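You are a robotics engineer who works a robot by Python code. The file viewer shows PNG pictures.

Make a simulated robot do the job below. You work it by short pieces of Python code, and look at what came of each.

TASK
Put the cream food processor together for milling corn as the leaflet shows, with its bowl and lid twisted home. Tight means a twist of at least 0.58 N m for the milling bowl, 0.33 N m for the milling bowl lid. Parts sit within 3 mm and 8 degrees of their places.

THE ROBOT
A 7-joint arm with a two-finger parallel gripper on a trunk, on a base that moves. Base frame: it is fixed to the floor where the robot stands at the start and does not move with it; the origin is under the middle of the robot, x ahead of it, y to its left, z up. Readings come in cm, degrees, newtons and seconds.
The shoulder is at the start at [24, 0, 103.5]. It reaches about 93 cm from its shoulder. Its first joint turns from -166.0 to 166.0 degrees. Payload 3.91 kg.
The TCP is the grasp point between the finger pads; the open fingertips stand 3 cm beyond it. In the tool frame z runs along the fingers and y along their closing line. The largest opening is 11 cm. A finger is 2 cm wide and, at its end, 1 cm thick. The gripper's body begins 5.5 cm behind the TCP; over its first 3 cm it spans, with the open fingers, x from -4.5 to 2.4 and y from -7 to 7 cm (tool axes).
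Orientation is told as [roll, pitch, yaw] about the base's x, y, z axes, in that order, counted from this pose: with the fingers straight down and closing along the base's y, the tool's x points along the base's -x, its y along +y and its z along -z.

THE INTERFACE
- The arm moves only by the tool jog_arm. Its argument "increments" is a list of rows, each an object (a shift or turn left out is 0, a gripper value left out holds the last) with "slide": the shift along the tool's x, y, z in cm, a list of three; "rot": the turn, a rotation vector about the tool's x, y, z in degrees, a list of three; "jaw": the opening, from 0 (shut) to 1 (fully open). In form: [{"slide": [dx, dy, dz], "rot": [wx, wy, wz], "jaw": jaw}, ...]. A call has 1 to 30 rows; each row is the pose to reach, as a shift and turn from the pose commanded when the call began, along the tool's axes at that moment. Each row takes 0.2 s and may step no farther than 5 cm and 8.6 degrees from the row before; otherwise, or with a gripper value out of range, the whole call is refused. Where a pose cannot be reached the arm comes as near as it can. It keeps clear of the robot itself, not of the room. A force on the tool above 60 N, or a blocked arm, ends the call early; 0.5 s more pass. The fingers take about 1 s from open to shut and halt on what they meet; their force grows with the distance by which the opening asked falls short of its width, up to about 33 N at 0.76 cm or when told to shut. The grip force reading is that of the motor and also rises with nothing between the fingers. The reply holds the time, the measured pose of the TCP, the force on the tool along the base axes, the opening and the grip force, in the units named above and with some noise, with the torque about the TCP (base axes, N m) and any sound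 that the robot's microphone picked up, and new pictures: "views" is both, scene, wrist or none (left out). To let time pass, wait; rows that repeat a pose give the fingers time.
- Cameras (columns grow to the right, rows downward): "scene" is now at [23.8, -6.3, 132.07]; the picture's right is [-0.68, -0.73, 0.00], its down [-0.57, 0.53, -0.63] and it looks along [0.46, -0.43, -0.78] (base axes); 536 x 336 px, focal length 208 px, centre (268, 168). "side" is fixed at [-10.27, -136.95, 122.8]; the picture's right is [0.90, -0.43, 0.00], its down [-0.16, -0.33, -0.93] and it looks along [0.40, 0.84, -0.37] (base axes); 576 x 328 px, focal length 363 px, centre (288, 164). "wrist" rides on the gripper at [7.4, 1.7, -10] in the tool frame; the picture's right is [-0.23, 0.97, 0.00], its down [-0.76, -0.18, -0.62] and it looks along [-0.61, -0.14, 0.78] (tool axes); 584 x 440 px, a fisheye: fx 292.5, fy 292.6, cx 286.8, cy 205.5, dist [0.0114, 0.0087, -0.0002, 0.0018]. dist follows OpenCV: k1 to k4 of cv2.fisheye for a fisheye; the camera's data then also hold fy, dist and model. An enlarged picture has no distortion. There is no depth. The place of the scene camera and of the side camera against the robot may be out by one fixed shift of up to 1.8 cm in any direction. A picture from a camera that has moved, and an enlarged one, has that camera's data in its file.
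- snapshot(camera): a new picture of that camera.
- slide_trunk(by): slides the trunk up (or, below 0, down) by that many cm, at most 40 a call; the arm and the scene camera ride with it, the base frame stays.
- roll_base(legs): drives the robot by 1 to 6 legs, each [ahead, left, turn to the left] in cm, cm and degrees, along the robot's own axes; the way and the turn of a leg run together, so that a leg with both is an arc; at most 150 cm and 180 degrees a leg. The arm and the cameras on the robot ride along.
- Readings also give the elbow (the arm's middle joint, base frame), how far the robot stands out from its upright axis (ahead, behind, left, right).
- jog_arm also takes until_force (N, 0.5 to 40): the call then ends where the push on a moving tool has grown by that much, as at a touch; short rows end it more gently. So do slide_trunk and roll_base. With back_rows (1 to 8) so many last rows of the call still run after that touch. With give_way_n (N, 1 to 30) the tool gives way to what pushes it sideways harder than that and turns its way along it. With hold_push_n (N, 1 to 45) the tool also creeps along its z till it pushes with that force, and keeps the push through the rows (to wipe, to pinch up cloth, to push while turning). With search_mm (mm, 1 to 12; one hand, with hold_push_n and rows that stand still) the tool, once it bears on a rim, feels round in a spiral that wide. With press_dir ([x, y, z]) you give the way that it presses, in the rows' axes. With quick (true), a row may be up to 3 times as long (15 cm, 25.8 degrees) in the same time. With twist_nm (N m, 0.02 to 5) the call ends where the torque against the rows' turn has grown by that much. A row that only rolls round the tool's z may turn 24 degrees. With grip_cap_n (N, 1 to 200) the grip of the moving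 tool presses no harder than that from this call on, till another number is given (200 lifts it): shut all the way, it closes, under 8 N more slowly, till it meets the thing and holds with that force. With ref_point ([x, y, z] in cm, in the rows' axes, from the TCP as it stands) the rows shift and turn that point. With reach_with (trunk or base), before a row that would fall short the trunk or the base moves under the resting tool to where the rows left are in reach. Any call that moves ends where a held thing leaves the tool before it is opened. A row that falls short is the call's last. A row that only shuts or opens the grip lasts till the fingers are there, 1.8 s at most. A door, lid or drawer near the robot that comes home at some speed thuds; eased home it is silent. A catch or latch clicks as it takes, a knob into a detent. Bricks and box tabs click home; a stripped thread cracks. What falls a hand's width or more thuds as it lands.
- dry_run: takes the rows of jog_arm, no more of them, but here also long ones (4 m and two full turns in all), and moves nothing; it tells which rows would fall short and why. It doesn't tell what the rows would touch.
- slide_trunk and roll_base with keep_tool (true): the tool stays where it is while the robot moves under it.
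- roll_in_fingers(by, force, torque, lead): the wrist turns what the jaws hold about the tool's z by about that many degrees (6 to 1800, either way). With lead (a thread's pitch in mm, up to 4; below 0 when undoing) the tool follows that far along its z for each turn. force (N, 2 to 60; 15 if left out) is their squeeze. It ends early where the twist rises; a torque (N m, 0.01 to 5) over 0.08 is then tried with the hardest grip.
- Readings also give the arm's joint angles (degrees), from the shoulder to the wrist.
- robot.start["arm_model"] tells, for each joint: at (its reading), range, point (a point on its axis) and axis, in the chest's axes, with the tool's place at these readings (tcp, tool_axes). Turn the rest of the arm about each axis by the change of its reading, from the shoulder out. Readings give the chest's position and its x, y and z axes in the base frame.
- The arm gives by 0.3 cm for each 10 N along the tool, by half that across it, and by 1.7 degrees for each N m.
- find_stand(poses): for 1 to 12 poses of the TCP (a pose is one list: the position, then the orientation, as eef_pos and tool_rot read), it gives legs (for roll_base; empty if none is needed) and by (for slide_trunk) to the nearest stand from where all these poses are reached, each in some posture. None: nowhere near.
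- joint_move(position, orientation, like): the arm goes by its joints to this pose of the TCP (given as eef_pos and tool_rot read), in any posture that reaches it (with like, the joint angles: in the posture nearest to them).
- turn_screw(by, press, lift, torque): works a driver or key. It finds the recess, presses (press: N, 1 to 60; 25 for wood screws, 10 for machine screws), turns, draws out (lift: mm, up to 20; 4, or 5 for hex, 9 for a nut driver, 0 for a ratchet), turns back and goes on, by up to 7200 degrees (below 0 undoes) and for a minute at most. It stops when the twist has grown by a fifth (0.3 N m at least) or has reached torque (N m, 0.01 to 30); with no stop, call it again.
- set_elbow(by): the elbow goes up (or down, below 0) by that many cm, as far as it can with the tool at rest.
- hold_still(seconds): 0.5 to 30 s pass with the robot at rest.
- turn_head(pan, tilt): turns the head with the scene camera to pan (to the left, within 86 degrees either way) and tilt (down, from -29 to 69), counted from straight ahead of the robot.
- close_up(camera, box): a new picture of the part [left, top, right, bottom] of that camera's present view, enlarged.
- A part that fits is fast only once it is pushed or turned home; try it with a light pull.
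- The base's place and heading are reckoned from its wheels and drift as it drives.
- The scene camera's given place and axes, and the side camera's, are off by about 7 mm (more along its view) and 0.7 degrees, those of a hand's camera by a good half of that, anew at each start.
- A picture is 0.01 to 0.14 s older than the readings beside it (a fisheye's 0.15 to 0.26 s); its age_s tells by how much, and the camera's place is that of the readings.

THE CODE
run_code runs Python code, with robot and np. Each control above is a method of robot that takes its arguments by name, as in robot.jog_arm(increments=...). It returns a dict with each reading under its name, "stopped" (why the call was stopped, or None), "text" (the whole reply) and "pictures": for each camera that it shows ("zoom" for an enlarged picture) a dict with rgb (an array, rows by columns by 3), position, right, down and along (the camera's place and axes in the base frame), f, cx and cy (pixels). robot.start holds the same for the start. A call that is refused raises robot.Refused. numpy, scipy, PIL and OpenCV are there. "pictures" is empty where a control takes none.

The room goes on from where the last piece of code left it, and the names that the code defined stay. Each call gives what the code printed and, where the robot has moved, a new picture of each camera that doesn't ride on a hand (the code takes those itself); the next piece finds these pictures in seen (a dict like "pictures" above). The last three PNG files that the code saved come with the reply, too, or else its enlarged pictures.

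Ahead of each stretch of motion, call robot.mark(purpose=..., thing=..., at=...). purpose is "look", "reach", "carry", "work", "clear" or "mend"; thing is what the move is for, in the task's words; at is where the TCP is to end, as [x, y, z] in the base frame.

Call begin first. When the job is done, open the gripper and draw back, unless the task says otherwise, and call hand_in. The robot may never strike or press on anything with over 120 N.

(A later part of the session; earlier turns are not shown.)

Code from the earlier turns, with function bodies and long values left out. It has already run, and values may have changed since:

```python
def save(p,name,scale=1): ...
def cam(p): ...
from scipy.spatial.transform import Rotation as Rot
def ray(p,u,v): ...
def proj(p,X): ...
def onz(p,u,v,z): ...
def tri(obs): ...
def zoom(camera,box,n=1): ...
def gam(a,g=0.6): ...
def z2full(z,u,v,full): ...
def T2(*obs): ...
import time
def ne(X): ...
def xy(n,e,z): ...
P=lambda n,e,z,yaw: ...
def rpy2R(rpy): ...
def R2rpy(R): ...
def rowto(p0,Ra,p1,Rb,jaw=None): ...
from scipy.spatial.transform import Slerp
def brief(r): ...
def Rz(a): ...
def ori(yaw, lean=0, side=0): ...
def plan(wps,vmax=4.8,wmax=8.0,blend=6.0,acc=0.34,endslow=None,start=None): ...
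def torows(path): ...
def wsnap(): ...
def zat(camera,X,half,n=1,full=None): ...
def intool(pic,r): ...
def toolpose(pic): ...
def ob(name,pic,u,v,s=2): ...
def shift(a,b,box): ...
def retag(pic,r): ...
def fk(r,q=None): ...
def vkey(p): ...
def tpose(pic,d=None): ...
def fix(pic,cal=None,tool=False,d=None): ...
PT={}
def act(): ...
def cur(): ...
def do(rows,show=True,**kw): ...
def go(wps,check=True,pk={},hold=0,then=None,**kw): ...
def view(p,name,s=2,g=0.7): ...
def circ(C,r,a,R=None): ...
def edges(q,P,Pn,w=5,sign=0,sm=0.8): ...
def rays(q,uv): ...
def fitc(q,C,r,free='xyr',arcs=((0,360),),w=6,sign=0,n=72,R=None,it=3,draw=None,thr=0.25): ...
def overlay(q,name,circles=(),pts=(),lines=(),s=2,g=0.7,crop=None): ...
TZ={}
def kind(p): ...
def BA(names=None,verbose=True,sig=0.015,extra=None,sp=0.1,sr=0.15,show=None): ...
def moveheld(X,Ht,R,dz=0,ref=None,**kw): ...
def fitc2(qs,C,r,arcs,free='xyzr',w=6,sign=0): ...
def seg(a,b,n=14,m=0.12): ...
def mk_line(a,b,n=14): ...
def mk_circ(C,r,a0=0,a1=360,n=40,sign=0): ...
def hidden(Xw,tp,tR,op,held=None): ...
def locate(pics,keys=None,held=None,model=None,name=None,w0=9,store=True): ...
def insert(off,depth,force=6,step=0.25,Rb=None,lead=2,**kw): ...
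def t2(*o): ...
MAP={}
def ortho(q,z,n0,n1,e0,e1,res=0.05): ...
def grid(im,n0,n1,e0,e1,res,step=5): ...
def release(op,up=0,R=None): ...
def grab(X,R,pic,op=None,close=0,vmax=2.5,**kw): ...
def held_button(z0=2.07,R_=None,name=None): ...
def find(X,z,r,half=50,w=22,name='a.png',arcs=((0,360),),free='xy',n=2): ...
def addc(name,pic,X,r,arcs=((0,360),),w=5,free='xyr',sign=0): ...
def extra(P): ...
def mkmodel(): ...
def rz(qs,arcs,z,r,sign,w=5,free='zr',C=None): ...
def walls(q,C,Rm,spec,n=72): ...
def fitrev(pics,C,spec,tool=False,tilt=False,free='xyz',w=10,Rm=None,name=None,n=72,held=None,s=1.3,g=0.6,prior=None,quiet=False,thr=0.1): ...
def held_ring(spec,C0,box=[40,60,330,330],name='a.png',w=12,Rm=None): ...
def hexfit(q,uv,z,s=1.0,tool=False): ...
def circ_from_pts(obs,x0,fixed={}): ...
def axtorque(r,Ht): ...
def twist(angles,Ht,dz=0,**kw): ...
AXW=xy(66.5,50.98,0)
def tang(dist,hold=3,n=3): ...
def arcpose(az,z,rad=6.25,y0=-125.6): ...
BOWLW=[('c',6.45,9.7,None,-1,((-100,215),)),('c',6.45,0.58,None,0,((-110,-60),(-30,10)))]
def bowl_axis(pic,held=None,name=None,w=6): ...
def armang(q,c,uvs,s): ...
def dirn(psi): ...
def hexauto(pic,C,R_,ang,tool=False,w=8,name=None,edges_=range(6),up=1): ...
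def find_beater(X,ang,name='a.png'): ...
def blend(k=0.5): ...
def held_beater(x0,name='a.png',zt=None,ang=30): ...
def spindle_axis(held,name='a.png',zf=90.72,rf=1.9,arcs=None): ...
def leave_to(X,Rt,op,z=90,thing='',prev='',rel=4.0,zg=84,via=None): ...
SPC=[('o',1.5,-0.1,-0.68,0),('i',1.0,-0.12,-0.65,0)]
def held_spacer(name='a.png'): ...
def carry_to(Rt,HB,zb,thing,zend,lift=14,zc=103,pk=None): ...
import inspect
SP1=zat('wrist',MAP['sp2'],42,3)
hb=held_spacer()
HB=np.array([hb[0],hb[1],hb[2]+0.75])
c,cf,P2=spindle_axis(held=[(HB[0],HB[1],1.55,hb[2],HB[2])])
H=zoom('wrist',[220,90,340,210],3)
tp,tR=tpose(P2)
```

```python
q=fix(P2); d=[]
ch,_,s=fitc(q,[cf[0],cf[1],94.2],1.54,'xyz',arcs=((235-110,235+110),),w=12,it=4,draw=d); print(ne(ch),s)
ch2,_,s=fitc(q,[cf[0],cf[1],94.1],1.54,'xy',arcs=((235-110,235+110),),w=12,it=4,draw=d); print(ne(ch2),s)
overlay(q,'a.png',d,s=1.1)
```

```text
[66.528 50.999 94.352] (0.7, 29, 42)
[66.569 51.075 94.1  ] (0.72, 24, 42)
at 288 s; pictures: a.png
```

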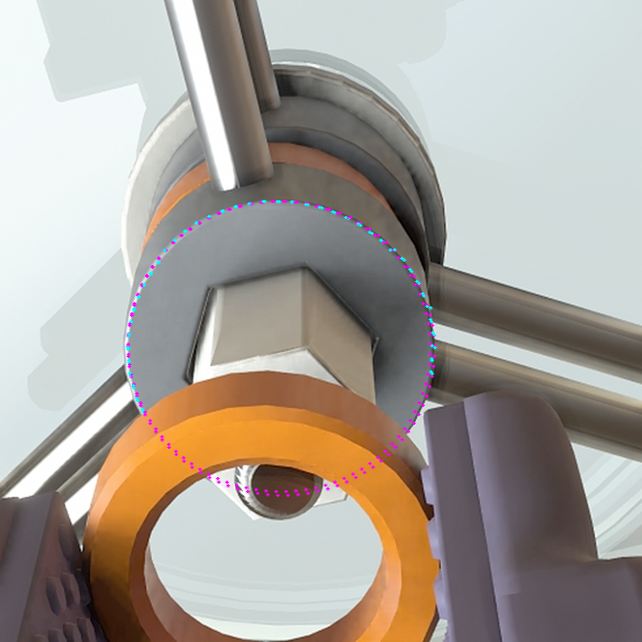

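```python
r=insert(xy(-0.11,0.0,0),4.5,force=9,step=0.4,lead=3)
tp,tR=act(); print('bottom',ne(tp+tR@HB))
H=zoom('wrist',[200,60,360,220],3); view(H,'a.png',1.2,0.8)
view(zat('side',AXW+[0,0,93],14,3),'b.png',1.2,0.8)
```

```text
t=291.2 ne=[66.653 51.224 97.14 ] rot=[0.1, 0.0, 55.2] F=[-0.3, 0.8, 3.3] M=[-0.01, -0.04, 0.0] open=2.86 grip=32.9 q=[-81.1, 94.4, 87.1, 46.6, 88.8, 95.4, 124.2] elb=[ 39.  28. 114.] chz=111.31 stop=stopped in row 12: the force on the tool changed by as much as was asked; the commanded pose now lies on the row's line, as far along as the tool got ["joints allow a turn about the tool's z of: [40.0, -290.0]", "stopped in row 12: the force on the tool changed by as much as was asked; the commanded pose now lies on the row's line, as far along as the tool got"]
went [-0.023  0.062 -3.992]
bottom [66.604 51.079 93.951]
at 291 s; pictures: scene, side, a.png, b.png
```

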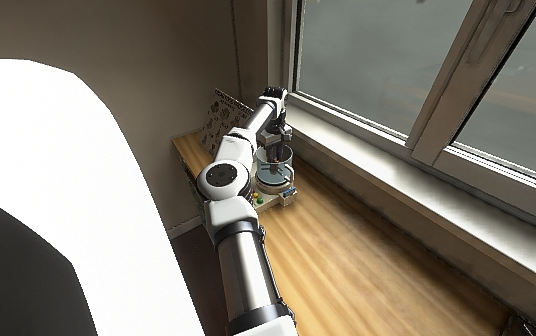

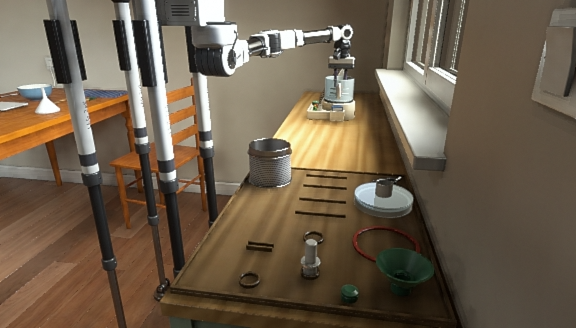

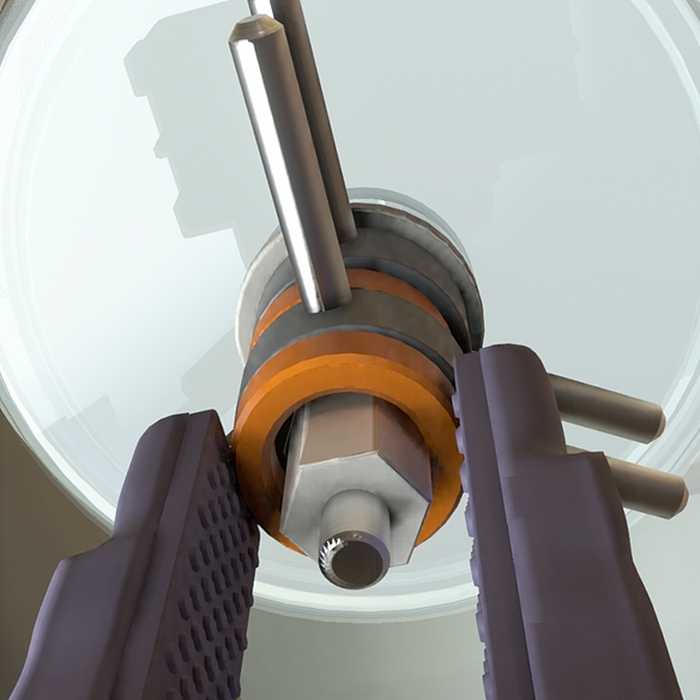

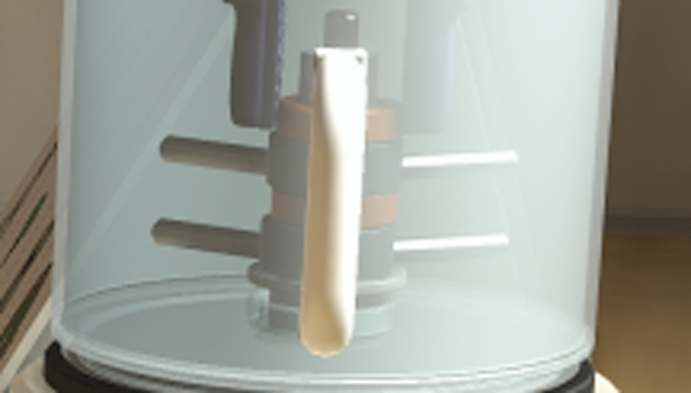

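```python
Rb3=ori(-41.8,21); U3_=dirn(353.2)
print(ne(U3_), ne(Rb3[:,0]), ne(Rb3[:,2]))
G3=np.array([MAP['b3'][0],MAP['b3'][1],84.18])-U3_*(1.064+0.3)
Hv=G3-U3_*5+[0,0,5]
print(ne(G3),ne(Hv))
p,R=cur()
robot.mark(purpose='clear',thing='second spacer',at=[p[0],p[1],104]); release(3.9)
blend(); p,R=cur()
robot.mark(purpose='reach',thing='third beater',at=list(G3))
Rm=Slerp([0,1],Rot.from_matrix(np.array([R,Rb3])))([0.15,0.62]).as_matrix()
r=go([(np.array([p[0],p[1],106.0]),R,None),(xy(63.5,32,104),Rm[0],None),(xy(64,-5,101),Rm[1],4.2),(xy(73.5,-20.5,94.5),Rb3,4.2),(Hv,Rb3,4.2)],pk=dict(vmax=4.95,acc=0.6,endslow=0.4,blend=4.5),hold=3)
view(zat('side',act()[0]+[0,0,6],36,3),'b.png',1.4,0.8)
view(wsnap(),'c.png',1.6,0.7)
c3,a3,BP=find_beater(MAP['b3'],23.2)
```

```text
[ 0.993 -0.118  0.   ] [-0.927  0.111 -0.358] [ 0.356 -0.042 -0.934]
[ 82.859 -23.249  84.18 ] [ 77.894 -22.657  89.18 ]
blend [-0.14  0.06 -0.21]
t=297.4 ne=[ 77.625 -22.555  89.38 ] rot=[-0.1, -21.1, -42.1] F=[0.6, 0.2, 0.9] M=[-0.02, 0.0, 0.0] open=4.15 grip=0.1 q=[-38.2, 96.1, 98.0, 118.5, 109.1, 74.4, 102.8] elb=[ 60.  12. 115.] chz=111.31 stop=None ['mean force: [0.32, -0.4, -0.03]', "joints allow a turn about the tool's z of: [70.0, -300.0]"]
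hub [ 84.42  -23.308  82.08 ] (0.75, 41, 69)
hexauto [ 84.387 -23.307  82.08 ] angle 23.0 R 1.013 med 0.45 inl 54 55
at 297 s; pictures: scene, side, b.png, c.png, a.png
```

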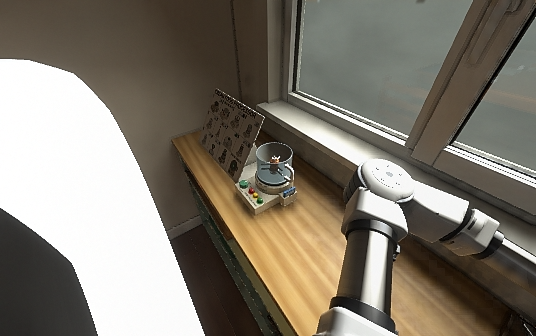

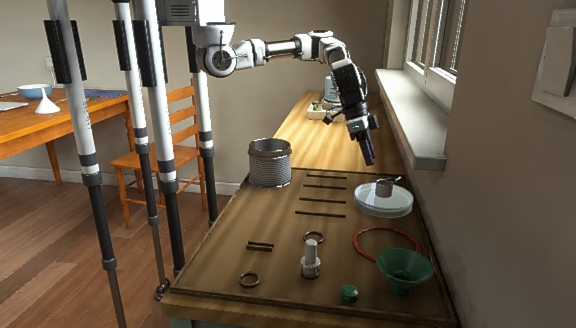

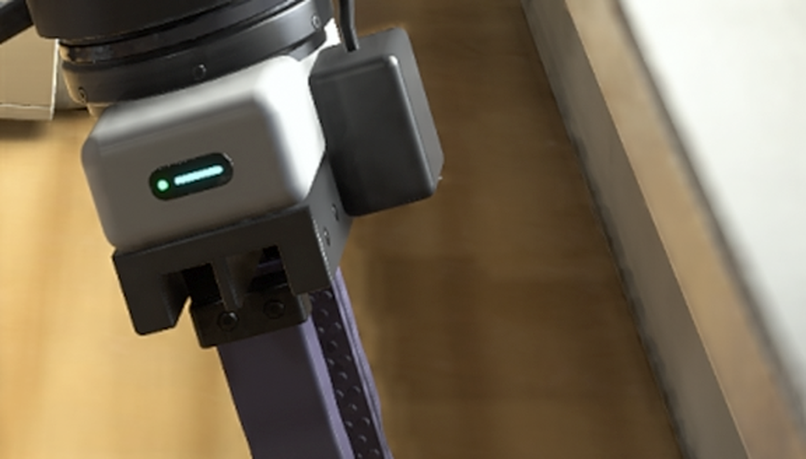

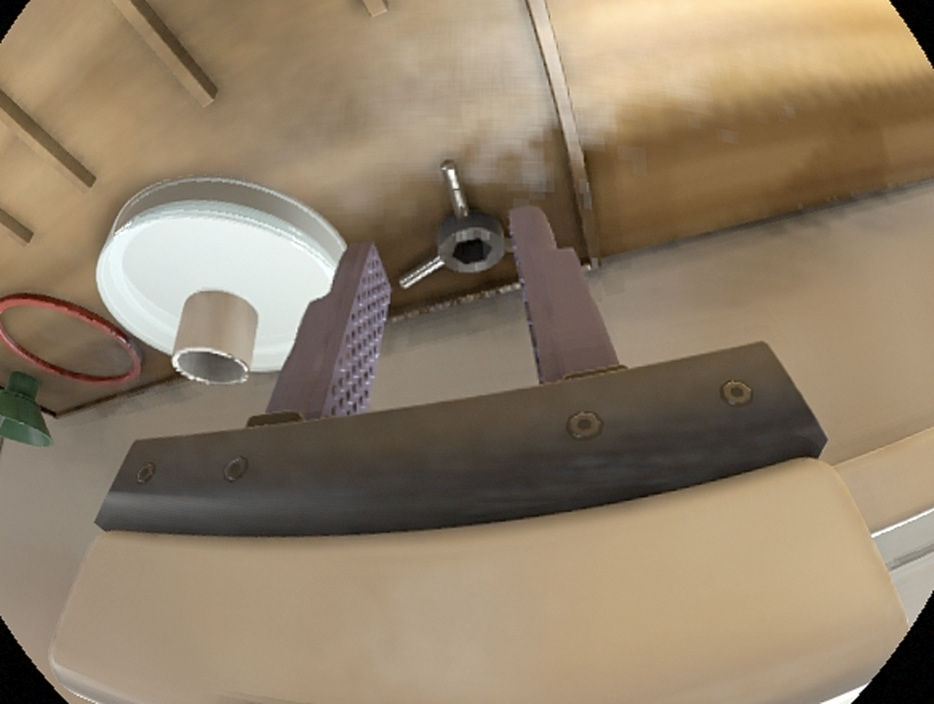

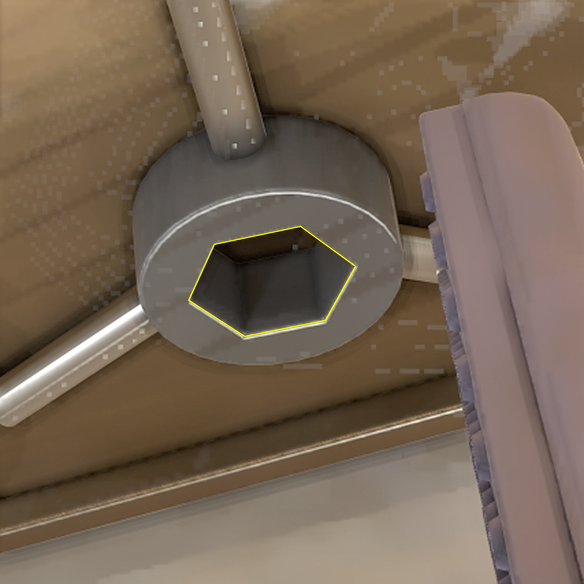

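```python
q=fix(BP); cs_,_,s=fitc(q,c3,1.54,'xyz',w=4,it=4,sign=0); print('size-based',ne(cs_),s)
SDg=zat('side',act()[0]+[0,0,6],36,3); qs_=fix(SDg); tp,tR=act(); sc_=806/SDg['rgb'].shape[1]; print(SDg['rgb'].shape,sc_)
def onplane_tool(q,u,v,y):
    o,d=ray(q,u,v); o=tR.T@(o-tp); d=tR.T@d; return o+d*(y-o[1])/d[1]
print('cam in tool',tR.T@(qs_['position']-tp))
for nm,u,v in [('box top near',402,55),('box top far',405,27),('box bot near',437,195),('box bot far',443,165),('box bot in',348,215),('rail -x',330,290),('rail +x',138,335),('house top -x',300,100),('house top +x',82,150),('flange -x',335,20)]:
    print(nm,[onplane_tool(qs_,u/sc_,v/sc_,y).round(2).tolist() for y in (-7,-2,2)])
# sill position in the side picture
Sd=zoom('side',[330,90,470,190],3); qd=fix(Sd)
overlay(qd,'a.png',lines=[np.array([xy(84.7,-48,z_),xy(84.7,0,z_)]) for z_ in (94.5,97.6)],s=1.5,g=0.7)
```

```text
size-based [ 84.45  -23.313  82.053] (0.38, 54, 67)
(328, 576, 3) 1.3993055555555556
cam in tool [-17.545 -95.085 -28.403]
box top near [[-5.34, -7.0, -10.47], [-4.65, -2.0, -9.46], [-4.09, 2.0, -8.64]]
box top far [[-5.57, -7.0, -11.05], [-4.89, -2.0, -10.06], [-4.35, 2.0, -9.27]]
box bot near [[-5.2, -7.0, -7.28], [-4.5, -2.0, -6.08], [-3.94, 2.0, -5.13]]
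box bot far [[-5.5, -7.0, -7.89], [-4.82, -2.0, -6.73], [-4.27, 2.0, -5.8]]
box bot in [[-3.25, -7.0, -7.38], [-2.44, -2.0, -6.18], [-1.79, 2.0, -5.23]]
rail -x [[-2.4, -7.0, -5.84], [-1.54, -2.0, -4.56], [-0.85, 2.0, -3.54]]
rail +x [[1.97, -7.0, -5.98], [3.08, -2.0, -4.7], [3.96, 2.0, -3.69]]
house top -x [[-2.99, -7.0, -10.14], [-2.17, -2.0, -9.1], [-1.5, 2.0, -8.27]]
house top +x [[1.89, -7.0, -10.4], [2.99, -2.0, -9.38], [3.88, 2.0, -8.57]]
flange -x [[-4.2, -7.0, -11.62], [-3.44, -2.0, -10.67], [-2.84, 2.0, -9.9]]
at 297 s; pictures: a.png
```

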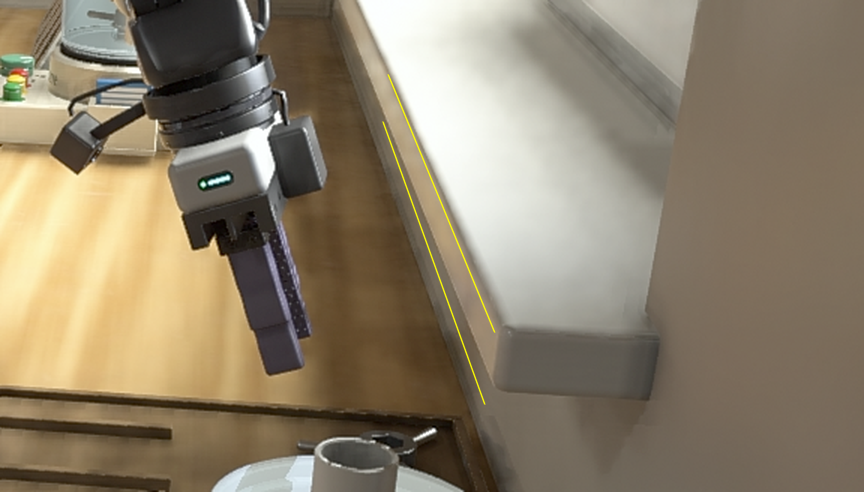

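```python
hub=(c3+cs_)/2; G3=np.array([hub[0],hub[1],84.17])-U3_*(1.064+0.33); print(ne(G3))
blend()
r=grab(G3,ori(-42.0,21),BP,op=4.2,vmax=2.2)
H3=zoom('wrist',[210,70,350,210],3); view(H3,'a.png',1.3,0.7)
view(zat('side',act()[0]+[0,0,4],36,3),'b.png',1.4,0.8)
```

```text
[ 83.034 -23.145  84.17 ]
blend [ 0.24 -0.03  0.22]
t=300.1 ne=[ 82.89  -23.239  84.3  ] rot=[-0.1, -21.1, -42.1] F=[0.4, 0.1, 0.5] M=[0.03, -0.03, 0.01] open=3.06 grip=32.9 q=[-33.6, 91.8, 103.0, 106.7, 112.5, 69.3, 108.1] elb=[ 62.  10. 111.] chz=111.32 stop=None ["joints allow a turn about the tool's z of: [70.0, -320.0]"]
at 300 s; pictures: scene, side, a.png, b.png
```

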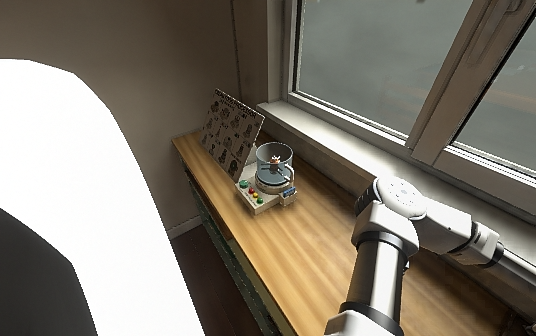

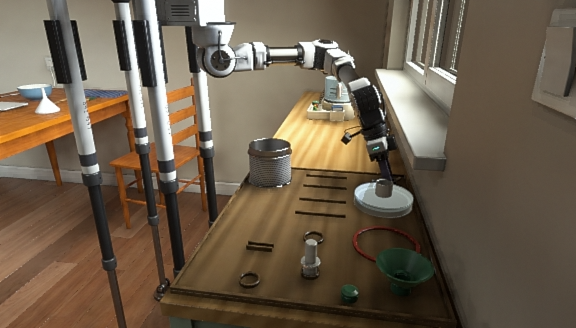

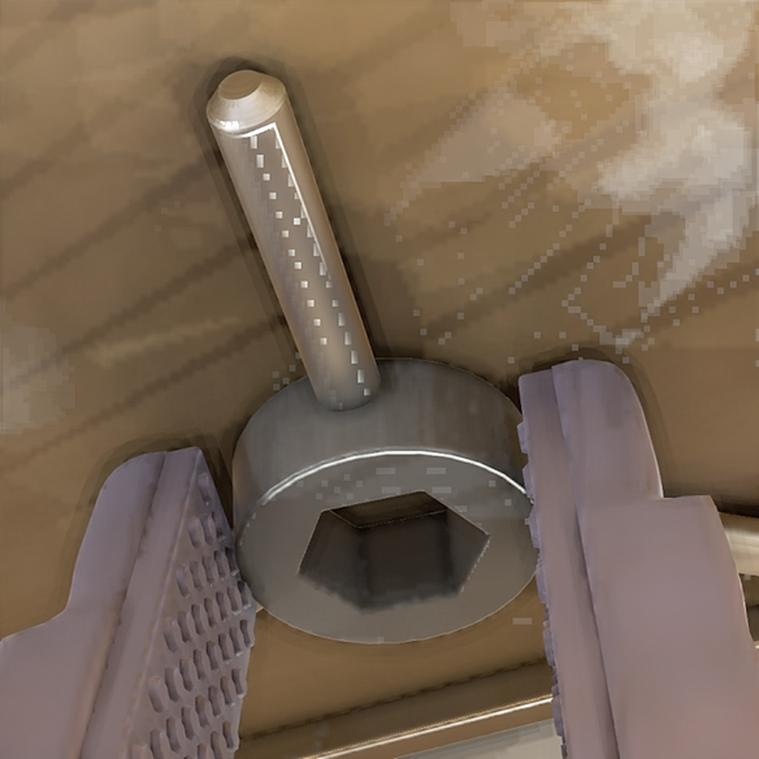

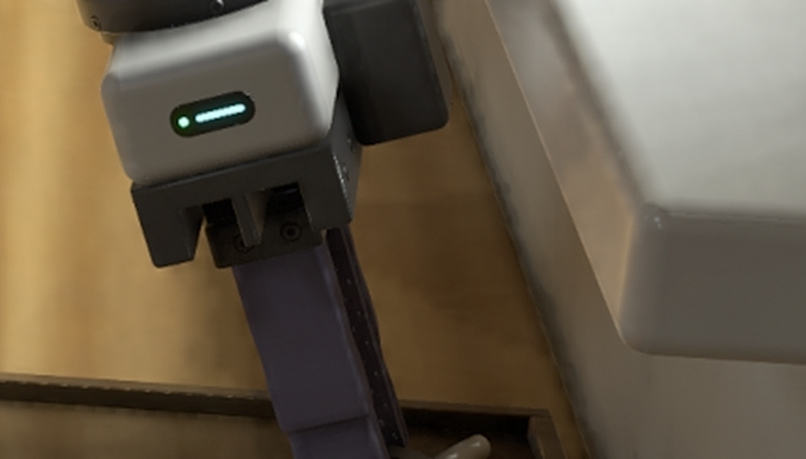

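```python
q=fix(H3); tp,tR=tpose(H3); d=[]
o,dd=ray(q,392/1.3,548/1.3); c0=o+dd*(82.08-o[2])/dd[2]
ch,_,s=fitc(q,c0,1.54,'xy',w=10,it=4,arcs=((-42+180-55,-42+180+55),(-42-50,-42+50))); print(ne(ch),s)
ch2,_,s=fitc(q,ch,1.54,'xyz',w=3,arcs=((-42+180-65,-42+180+65),(-42-65,-42+65))); print(ne(ch2),s)
cx,ax_=hexauto(H3,ch,1.015,23,w=6,name='a.png')
HT3=tR.T@(cx-tp); UP3=tR.T@np.array([0,0,1.]); print('hub top in tool',HT3,'up',UP3,'tool rot',R2rpy(tR))
ARM3=tR.T@dirn(ax_+150); print(ARM3)
HB3=HT3-1.2*UP3
```

```text
[ 84.34  -23.377  82.08 ] (0.28, 37, 41)
[ 84.319 -23.374  82.098] (0.37, 44, 51)
hexauto [ 84.294 -23.365  82.08 ] angle 22.8 R 1.005 med 0.28 inl 47 55
hub top in tool [-0.437  0.03   2.572] up [-0.36  -0.002 -0.933] tool rot [ -0.127 -21.103 -42.034]
[ 0.933  0.003 -0.36 ]
at 300 s; pictures: a.png
```

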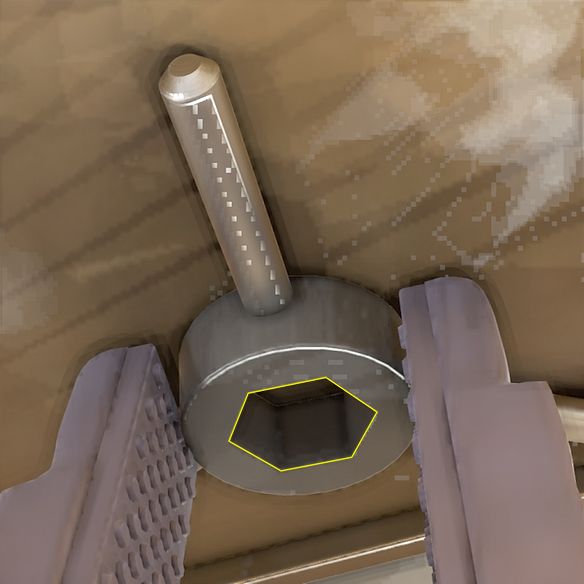

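```python
Rt=ori(55,21.1)
robot.mark(purpose='carry',thing='third beater',at=list(AXW+[0,0,94.75]-Rt@HB3))
blend(); p,R=cur(); T=AXW+xy(0,0.05,98.1)-Rt@HB3; print(ne(T))
Rm=Slerp([0,1],Rot.from_matrix(np.array([R,Rt])))([0.12,0.5,0.92]).as_matrix()
r=go([(p-U3_*5+[0,0,5.2],R,None),(xy(72,-17,97),Rm[0],None),(xy(64,2,103),Rm[1],None),(xy(64.5,36,105),Rm[2],None),(T+[0,0,3.5],Rt,None),(T,Rt,None)],pk=dict(vmax=4.95,blend=4,acc=0.5,endslow=0.25),hold=3)
P1=zoom('wrist',[130,20,430,280],3); view(P1,'a.png',1.3,0.9)
P2=zat('wrist',AXW+[0,0,96],50,3); view(P2,'b.png',1.3,0.9)
view(zat('side',AXW+[0,0,97],14,3),'c.png',1.2,0.8)
```

```text
blend [ 0.13 -0.08  0.07]
[ 66.533  49.696 101.542]
t=305.0 ne=[ 66.449  49.702 101.27 ] rot=[-0.2, -21.0, 54.8] F=[-0.9, -0.9, 0.5] M=[-0.02, 0.02, -0.03] open=3.06 grip=32.9 q=[-90.9, 99.8, 88.8, 73.6, 101.0, 87.6, 107.3] elb=[ 33.  29. 118.] chz=111.38 stop=None ['mean force: [-0.11, 0.06, -0.69]', "joints allow a turn about the tool's z of: [60.0, -300.0]"]
at 305 s; pictures: scene, side, a.png, b.png, c.png
```

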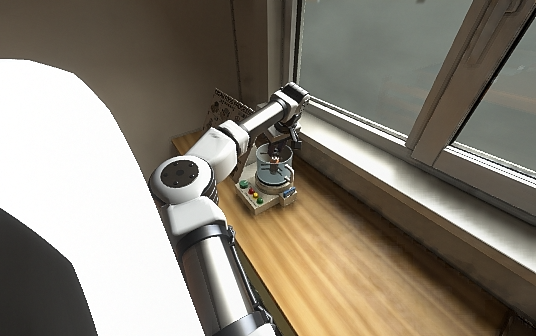

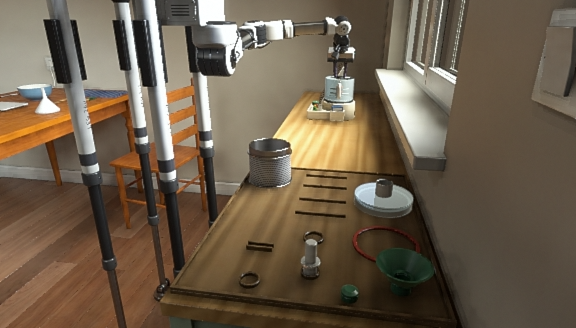

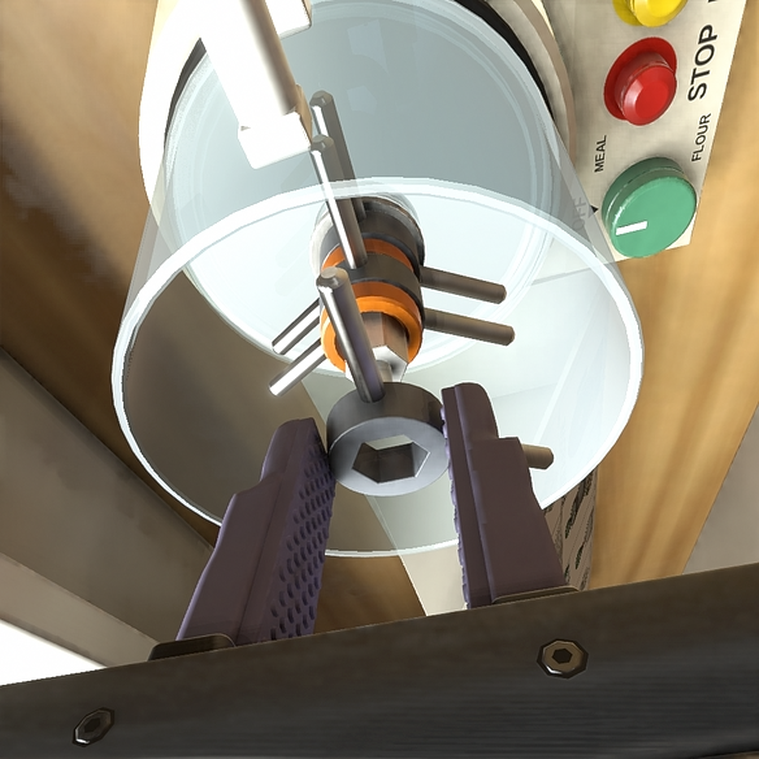

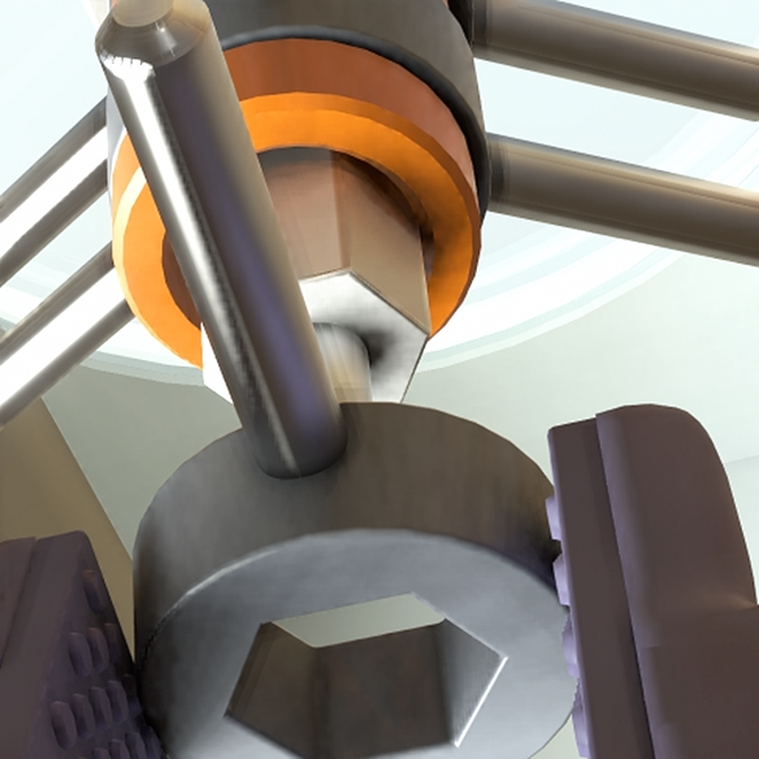

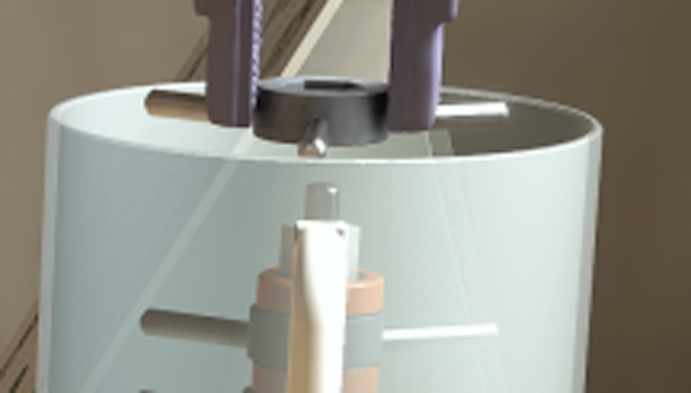

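```python
print(BOWLW)
held=[(HT3[0],HT3[1],1.6,HT3[2],HT3[2]+1.2)]
cr,_=fitrev([P1],AXW+[0,0,98.28],[('c',6.45,0,None,0)],w=8,held=held,name='a.png',g=1.0)
cr2,rr,s=fitc(fix(P1),cr,6.45,'xyz',w=3,arcs=((235-130,235+130),)); print(ne(cr2),s)
q=fix(P2); tp,tR=tpose(P2); s_=759/P2['rgb'].shape[1]
for zt in (95.89,95.89+cr[2]-98.28):
    A_=onz(q,351/s_,271/s_,zt); B_=onz(q,430/s_,334/s_,zt); C_=onz(q,203/s_,372/s_,zt); print(zt,ne(A_),ne(B_),ne(C_),np.linalg.norm(A_-B_),np.linalg.norm(C_-B_),ne((B_+C_)/2), np.degrees(np.arctan2(*ne(C_-B_)[1::-1])))
Hh=zoom('wrist',[210,70,350,210],3)
cx,a_=hexauto(Hh,tp+tR@HT3,1.01,0,w=5,name='b.png'); print('pred',ne(tp+tR@HT3))
```

```text
[('c', 6.45, 9.7, None, -1, ((-100, 215),)), ('c', 6.45, 0.58, None, 0, ((-110, -60), (-30, 10)))]
fitrev [66.523 51.024 98.373] tilt [0. 0.] sd [0.005 0.004 0.007] med 0.22 inl 51 55
[66.527 51.027 98.37 ] (0.26, 45, 48)
95.89 [66.139 50.291 95.89 ] [65.693 51.063 95.89 ] [67.488 50.933 95.89 ] 0.8912792119972389 1.800239908913445 [66.591 50.998 95.89 ] -4.129875560198419
95.98286715047075 [66.127 50.211 95.983] [65.683 50.977 95.983] [67.466 50.848 95.983] 0.8846086270711444 1.786766405842681 [66.574 50.913 95.983] -4.129875560198422
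hexauto [66.473 51.065 99.155] angle -0.2 R 1.003 med 0.46 inl 48 55
pred [66.454 51.075 99.155]
at 305 s; pictures: a.png, b.png
```

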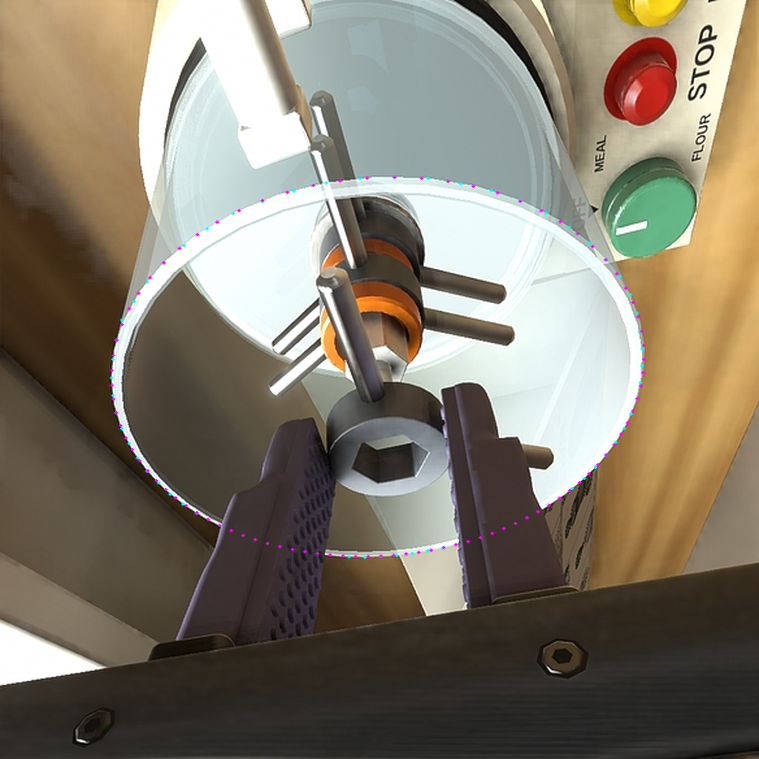

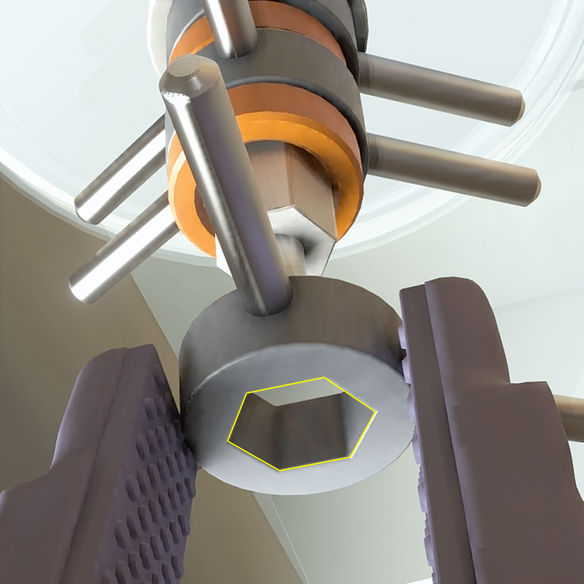

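```python
r=insert(xy(0.09,-0.06,0),3.8,force=9,step=0.35,lead=3)
tp,tR=act(); print('bottom',ne(tp+tR@HB3))
H=zoom('wrist',[200,60,360,220],3); view(H,'a.png',1.2,0.8)
view(zat('side',AXW+[0,0,94],14,3),'b.png',1.2,0.8)
```

```text
t=308.2 ne=[66.646 49.718 98.24 ] rot=[-0.3, -21.6, 55.1] F=[0.7, 0.1, 3.0] M=[0.02, -0.03, -0.02] open=3.06 grip=33.5 q=[-91.2, 97.3, 90.2, 75.2, 103.5, 85.6, 105.5] elb=[ 33.  29. 116.] chz=111.12 stop=stopped in row 11: the force on the tool changed by as much as was asked; the commanded pose now lies on the row's line, as far along as the tool got ["joints allow a turn about the tool's z of: [60.0, -300.0]", "stopped in row 11: the force on the tool changed by as much as was asked; the commanded pose now lies on the row's line, as far along as the tool got"]
went [ 0.132 -0.062 -3.215]
bottom [66.556 51.055 94.722]
at 308 s; pictures: scene, side, a.png, b.png
```

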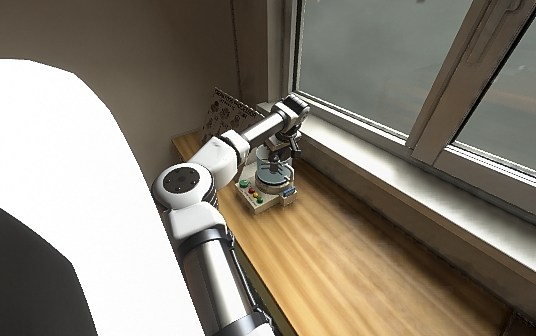

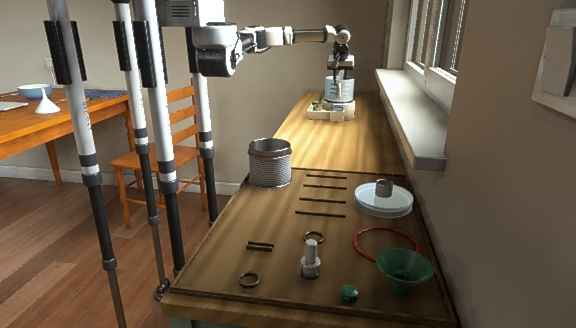

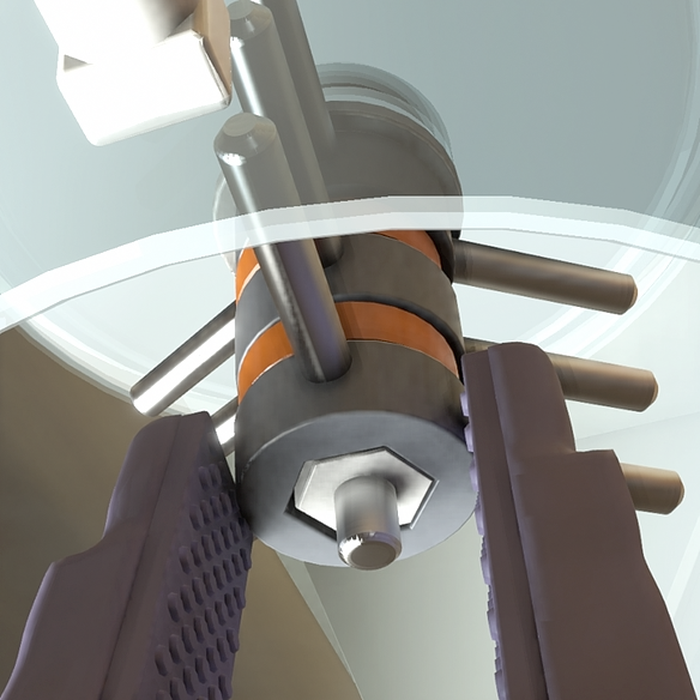

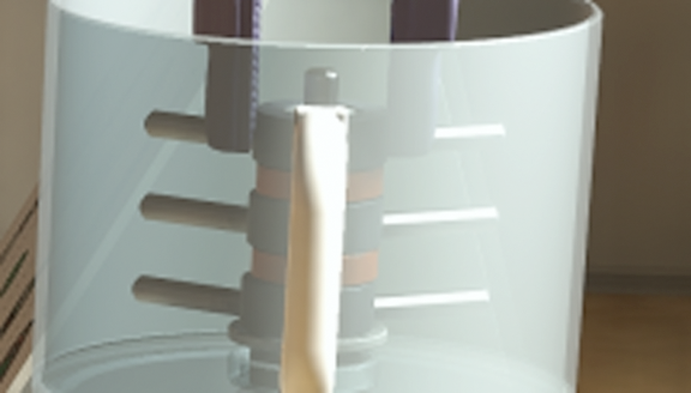

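```python
SA=zoom('side',[320,235,450,315],3); view(SA,'a.png',2,0.6); print(SA['rgb'].shape)
SB=zat('side',PT['cap'],16,3); view(SB,'b.png',1.5,0.55)
view(TZ['far'],'c.png',2,0.6); print(TZ['far']['rgb'].shape)
print({k:ne(v).round(2).tolist() for k,v in PT.items()})
print({k:ne(v).round(2).tolist() for k,v in MAP.items()})
```

```text
(328, 576, 3)
(336, 536, 3)
{'gbtn': [71.86, -65.71, 82.27], 'coup': [68.51, -69.59, 82.26], 'push': [66.99, -65.29, 87.46], 'c1': [68.34, -70.45, 82.17], 'c2': [69.18, -70.2, 82.22], 'c3': [69.38, -69.3, 82.22], 'c4': [68.72, -68.7, 82.2], 'h0': [68.26, -57.63, 82.08], 'h1': [68.33, -56.61, 82.1], 'h2': [69.22, -56.18, 82.11], 'h3': [70.12, -56.72, 82.08], 'h4': [69.99, -57.91, 82.57], 'h5': [69.34, -58.13, 81.79], 'cap': [73.87, -69.99, 82.65], 'hub2': [69.19, -57.17, 82.05], 'spin': [57.05, -69.14, 88.27], 'Pg': [56.14, 45.18, 85.11], 'Pgd': [56.14, 45.18, 84.34], 'Ps': [66.56, 51.04, 89.9], 'Pb1': [63.53, 40.62, 85.14], 'Pb2': [69.68, 40.69, 85.14], 'Ps1': [64.0, 41.03, 85.14], 'Ps2': [64.0, 41.99, 85.14], 'Ps3': [69.19, 42.04, 85.13], 'Ps4': [69.21, 41.08, 85.14], 'Pb3': [63.52, 44.12, 85.13], 'Pb4': [63.53, 40.62, 80.87], 'Py': [56.12, 48.09, 85.11], 'Pr': [56.11, 51.0, 85.11], 'Pd': [55.4, 55.5, 85.11], 'Pyd': [56.12, 48.09, 84.34], 'Prd': [56.1, 51.0, 84.34], 'dialc': [62.13, -66.7, 82.46], 'dptr': [62.43, -66.71, 82.61], 'dptr2': [63.62, -66.74, 82.67], 'Poff': [57.19, 55.54, 84.4]}
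{'sill': [85.01, -47.87, 97.55], 'yellow': [76.65, -19.62, 82.04], 'red': [46.6, -60.81, 82.26], 'b1': [51.48, -54.83, 82.08], 'b3': [84.21, -23.41, 82.08], 'dial': [62.23, -66.67, 82.35], 'sp1': [61.01, -51.0, 81.61], 'sp2': [71.02, -47.67, 81.65], 'chute': [81.34, -35.89, 86.55], 'fl': [59.02, -59.32, 86.93], 'fr': [53.95, -59.27, 86.79], 'tray': [88.98, -17.31, 81.23], 'b2': [69.19, -57.17, 82.05]}
at 308 s; pictures: a.png, b.png, c.png
```

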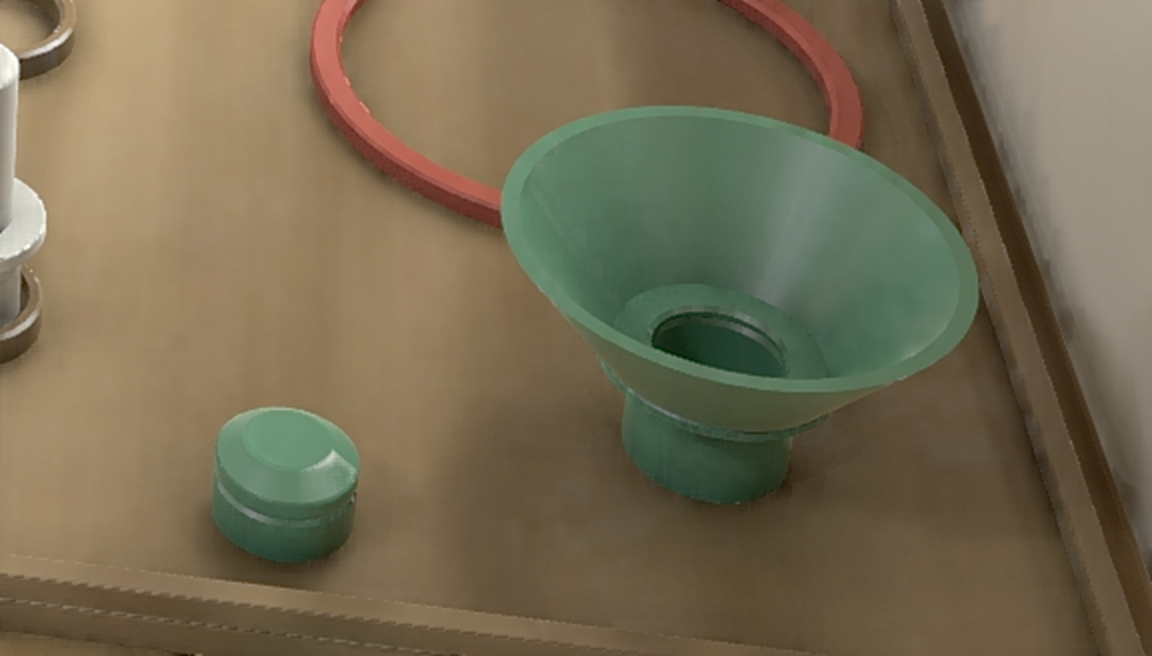

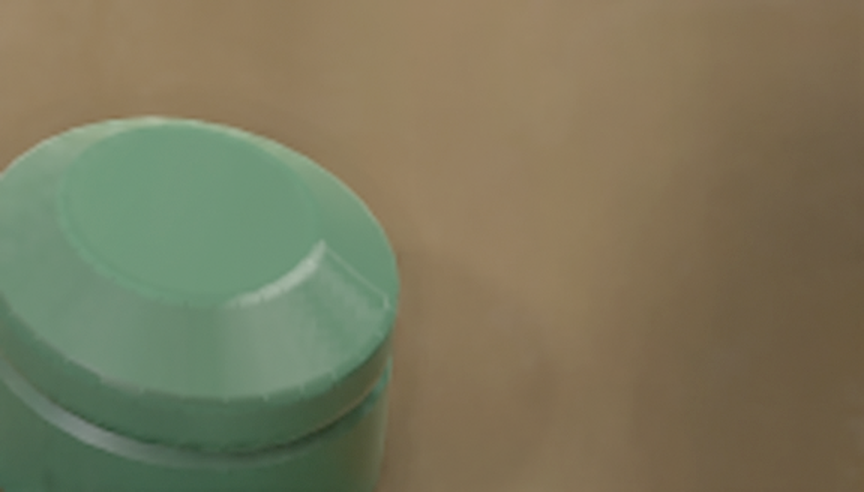

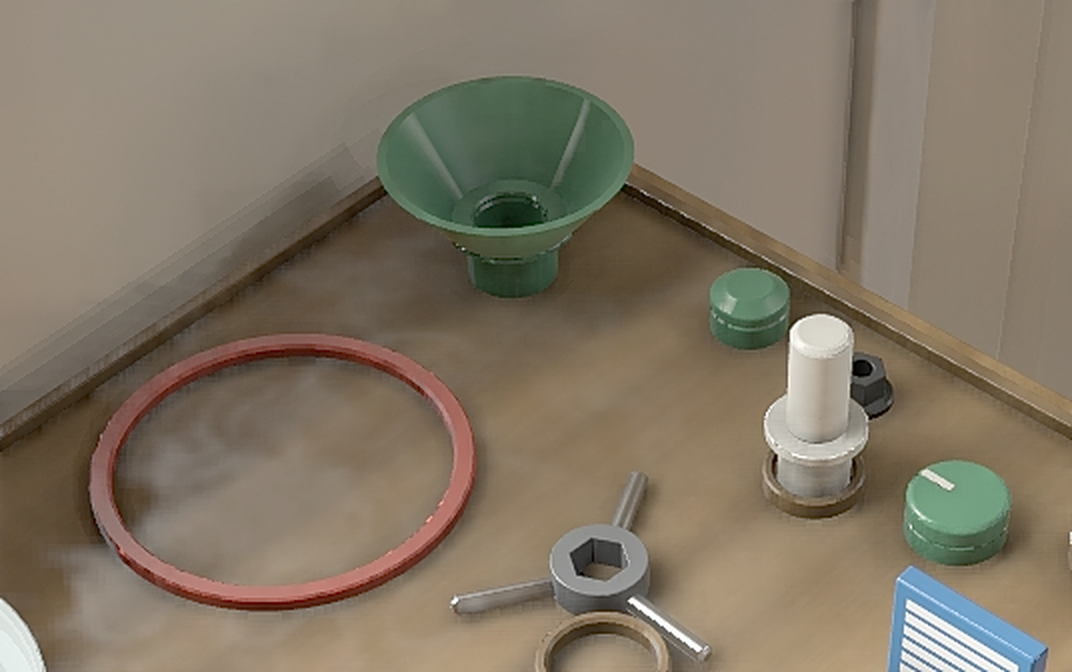

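```python
TF=TZ['far']
X,e=t2((SA,287,439,2),(TF,750,287,2)); print('cap top',ne(X),e); CAPT=X
FU=circ_from_pts([(SA,2,[(502,210),(680,106),(978,280),(780,391),(600,335),(560,133),(860,160),(930,365)]),(TF,2,[(377,160),(510,76),(634,150),(505,236),(420,212),(590,212),(430,94),(590,97)])],[*xy(82,-66.5,87.3),4.8])
FUb=circ_from_pts([(SA,2,[(623,440),(650,478),(720,502),(770,492),(789,465)]),(TF,2,[(469,275),(485,292),(515,297),(545,289),(558,273)])],[*xy(82,-66.5,80.9),1.8])
cb=circ_from_pts([(SA,2,[(212,505),(235,542),(290,561),(335,550),(353,522)]),(TF,2,[(711,325),(725,342),(750,348),(775,342),(788,325)])],[*xy(74,-70,80.9),1.5])
ct_=circ_from_pts([(SA,2,[(216,452),(240,488),(300,506),(345,495),(360,465),(330,420)]),(TF,2,[(710,295),(725,313),(750,319),(778,310),(790,292)])],[*xy(74,-70,82.3),1.5])
for u,v in [(100,561),(700,627)]:
    print([ne(onz(fix(SA),u/2,v/2,z_)).round(2) for z_ in (81.3,81.7)])
for u,v in [(640,172),(1000,381),(640,190),(1000,398)]:
    print([ne(onz(fix(TF),u/2,v/2,z_)).round(2) for z_ in (80.88,81.3,81.7)])
```

```text
cap top [ 73.856 -69.941  82.614] [0.0, 0.0]
[ 82.301 -66.622  85.932] 4.436 rms 0.082
[ 82.278 -66.61   80.913] 1.641 rms 0.016
[ 73.885 -70.025  80.946] 1.372 rms 0.007
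[ 73.915 -70.015  82.29 ] 1.401 rms 0.021
[array([ 70.46, -72.42,  81.3 ]), array([ 70.47, -72.86,  81.7 ])]
[array([ 81.55, -72.17,  81.3 ]), array([ 81.46, -72.62,  81.7 ])]
[array([ 82.68, -73.86,  80.88]), array([ 82.3 , -73.45,  81.3 ]), array([ 81.94, -73.06,  81.7 ])]
[array([ 65.42, -73.54,  80.88]), array([ 65.17, -73.13,  81.3 ]), array([ 64.92, -72.74,  81.7 ])]
[array([ 81.95, -73.05,  80.88]), array([ 81.57, -72.65,  81.3 ]), array([ 81.21, -72.27,  81.7 ])]
[array([ 64.89, -72.84,  80.88]), array([ 64.64, -72.44,  81.3 ]), array([ 64.4 , -72.06,  81.7 ])]
at 308 s; pictures: none, as the robot has not moved
```

```python
def fly(wps,hold=3,pk=None,**kw):
    pk=dict(dict(vmax=4.95,acc=0.6,endslow=0.4,blend=4.5),**(pk or {}))
    n=len(plan(wps,**pk))
    if n+hold>30 and n<=30:
        r=go(wps,pk=pk,hold=30-n,**kw); time.sleep(0.2*(n+hold-30)); return r
    while len(plan(wps,**pk))>30 and pk['vmax']<6.2:
        pk['vmax']+=0.2; pk['wmax']=pk.get('wmax',8.0)*1.04; kw['quick']=True
    n=len(plan(wps,**pk)); h=max(0,min(hold,30-n))
    r=go(wps,pk=pk,hold=h,**kw); time.sleep(0.2*(hold-h)); return r
CAP=xy(73.89,-70.01,82.63); Rcp=ori(-100,18); UC=dirn(-65)
GC=np.array([CAP[0],CAP[1],84.23])-UC*0.72; Hv=GC-Rcp[:,2]*6; print(ne(GC),ne(Hv))
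p,R=cur()
print(robot.dry_run(increments=[rowto(p,R,xy(64,-7,101),ori(-20,20)),rowto(p,R,Hv,Rcp),rowto(p,R,GC,Rcp)])['text'][:400])
robot.mark(purpose='clear',thing='third beater',at=[p[0],p[1],104]); release(4.0)
blend(); p,R=cur()
robot.mark(purpose='reach',thing='green cap',at=list(GC))
Rm=Slerp([0,1],Rot.from_matrix(np.array([R,Rcp])))([0.12,0.48]).as_matrix()
r=fly([(np.array([p[0],p[1],105.5]),R,None),(xy(64,32,104.5),Rm[0],None),(xy(65,-7,101),Rm[1],3.8),(Hv+xy(-1.5,5,6),Rcp,3.8),(Hv,Rcp,3.8)])
CP=zat('wrist',CAP-[0,0,0.7],48,3); view(CP,'a.png',1.3,0.7); view(wsnap(),'b.png',1.6,0.7)
```

```text
[ 73.586 -69.357  84.23 ] [ 72.802 -67.677  89.936]
every row is in reach
blend [-0.04 -0.01  0.15]
t=315.0 ne=[ 72.951 -67.59   89.99 ] rot=[-0.1, -17.9, -100.0] F=[-0.1, 0.3, 0.6] M=[0.05, -0.04, 0.02] open=3.76 grip=0.1 q=[28.9, 90.3, 94.2, 50.4, 91.7, 69.5, 165.0] elb=[ 60. -27. 111.] chz=111.26 stop=None ['mean force: [0.11, -0.11, -0.2]', "joints allow a turn about the tool's z of: [0.0, -340.0]"]
at 315 s; pictures: scene, side, a.png, b.png
```

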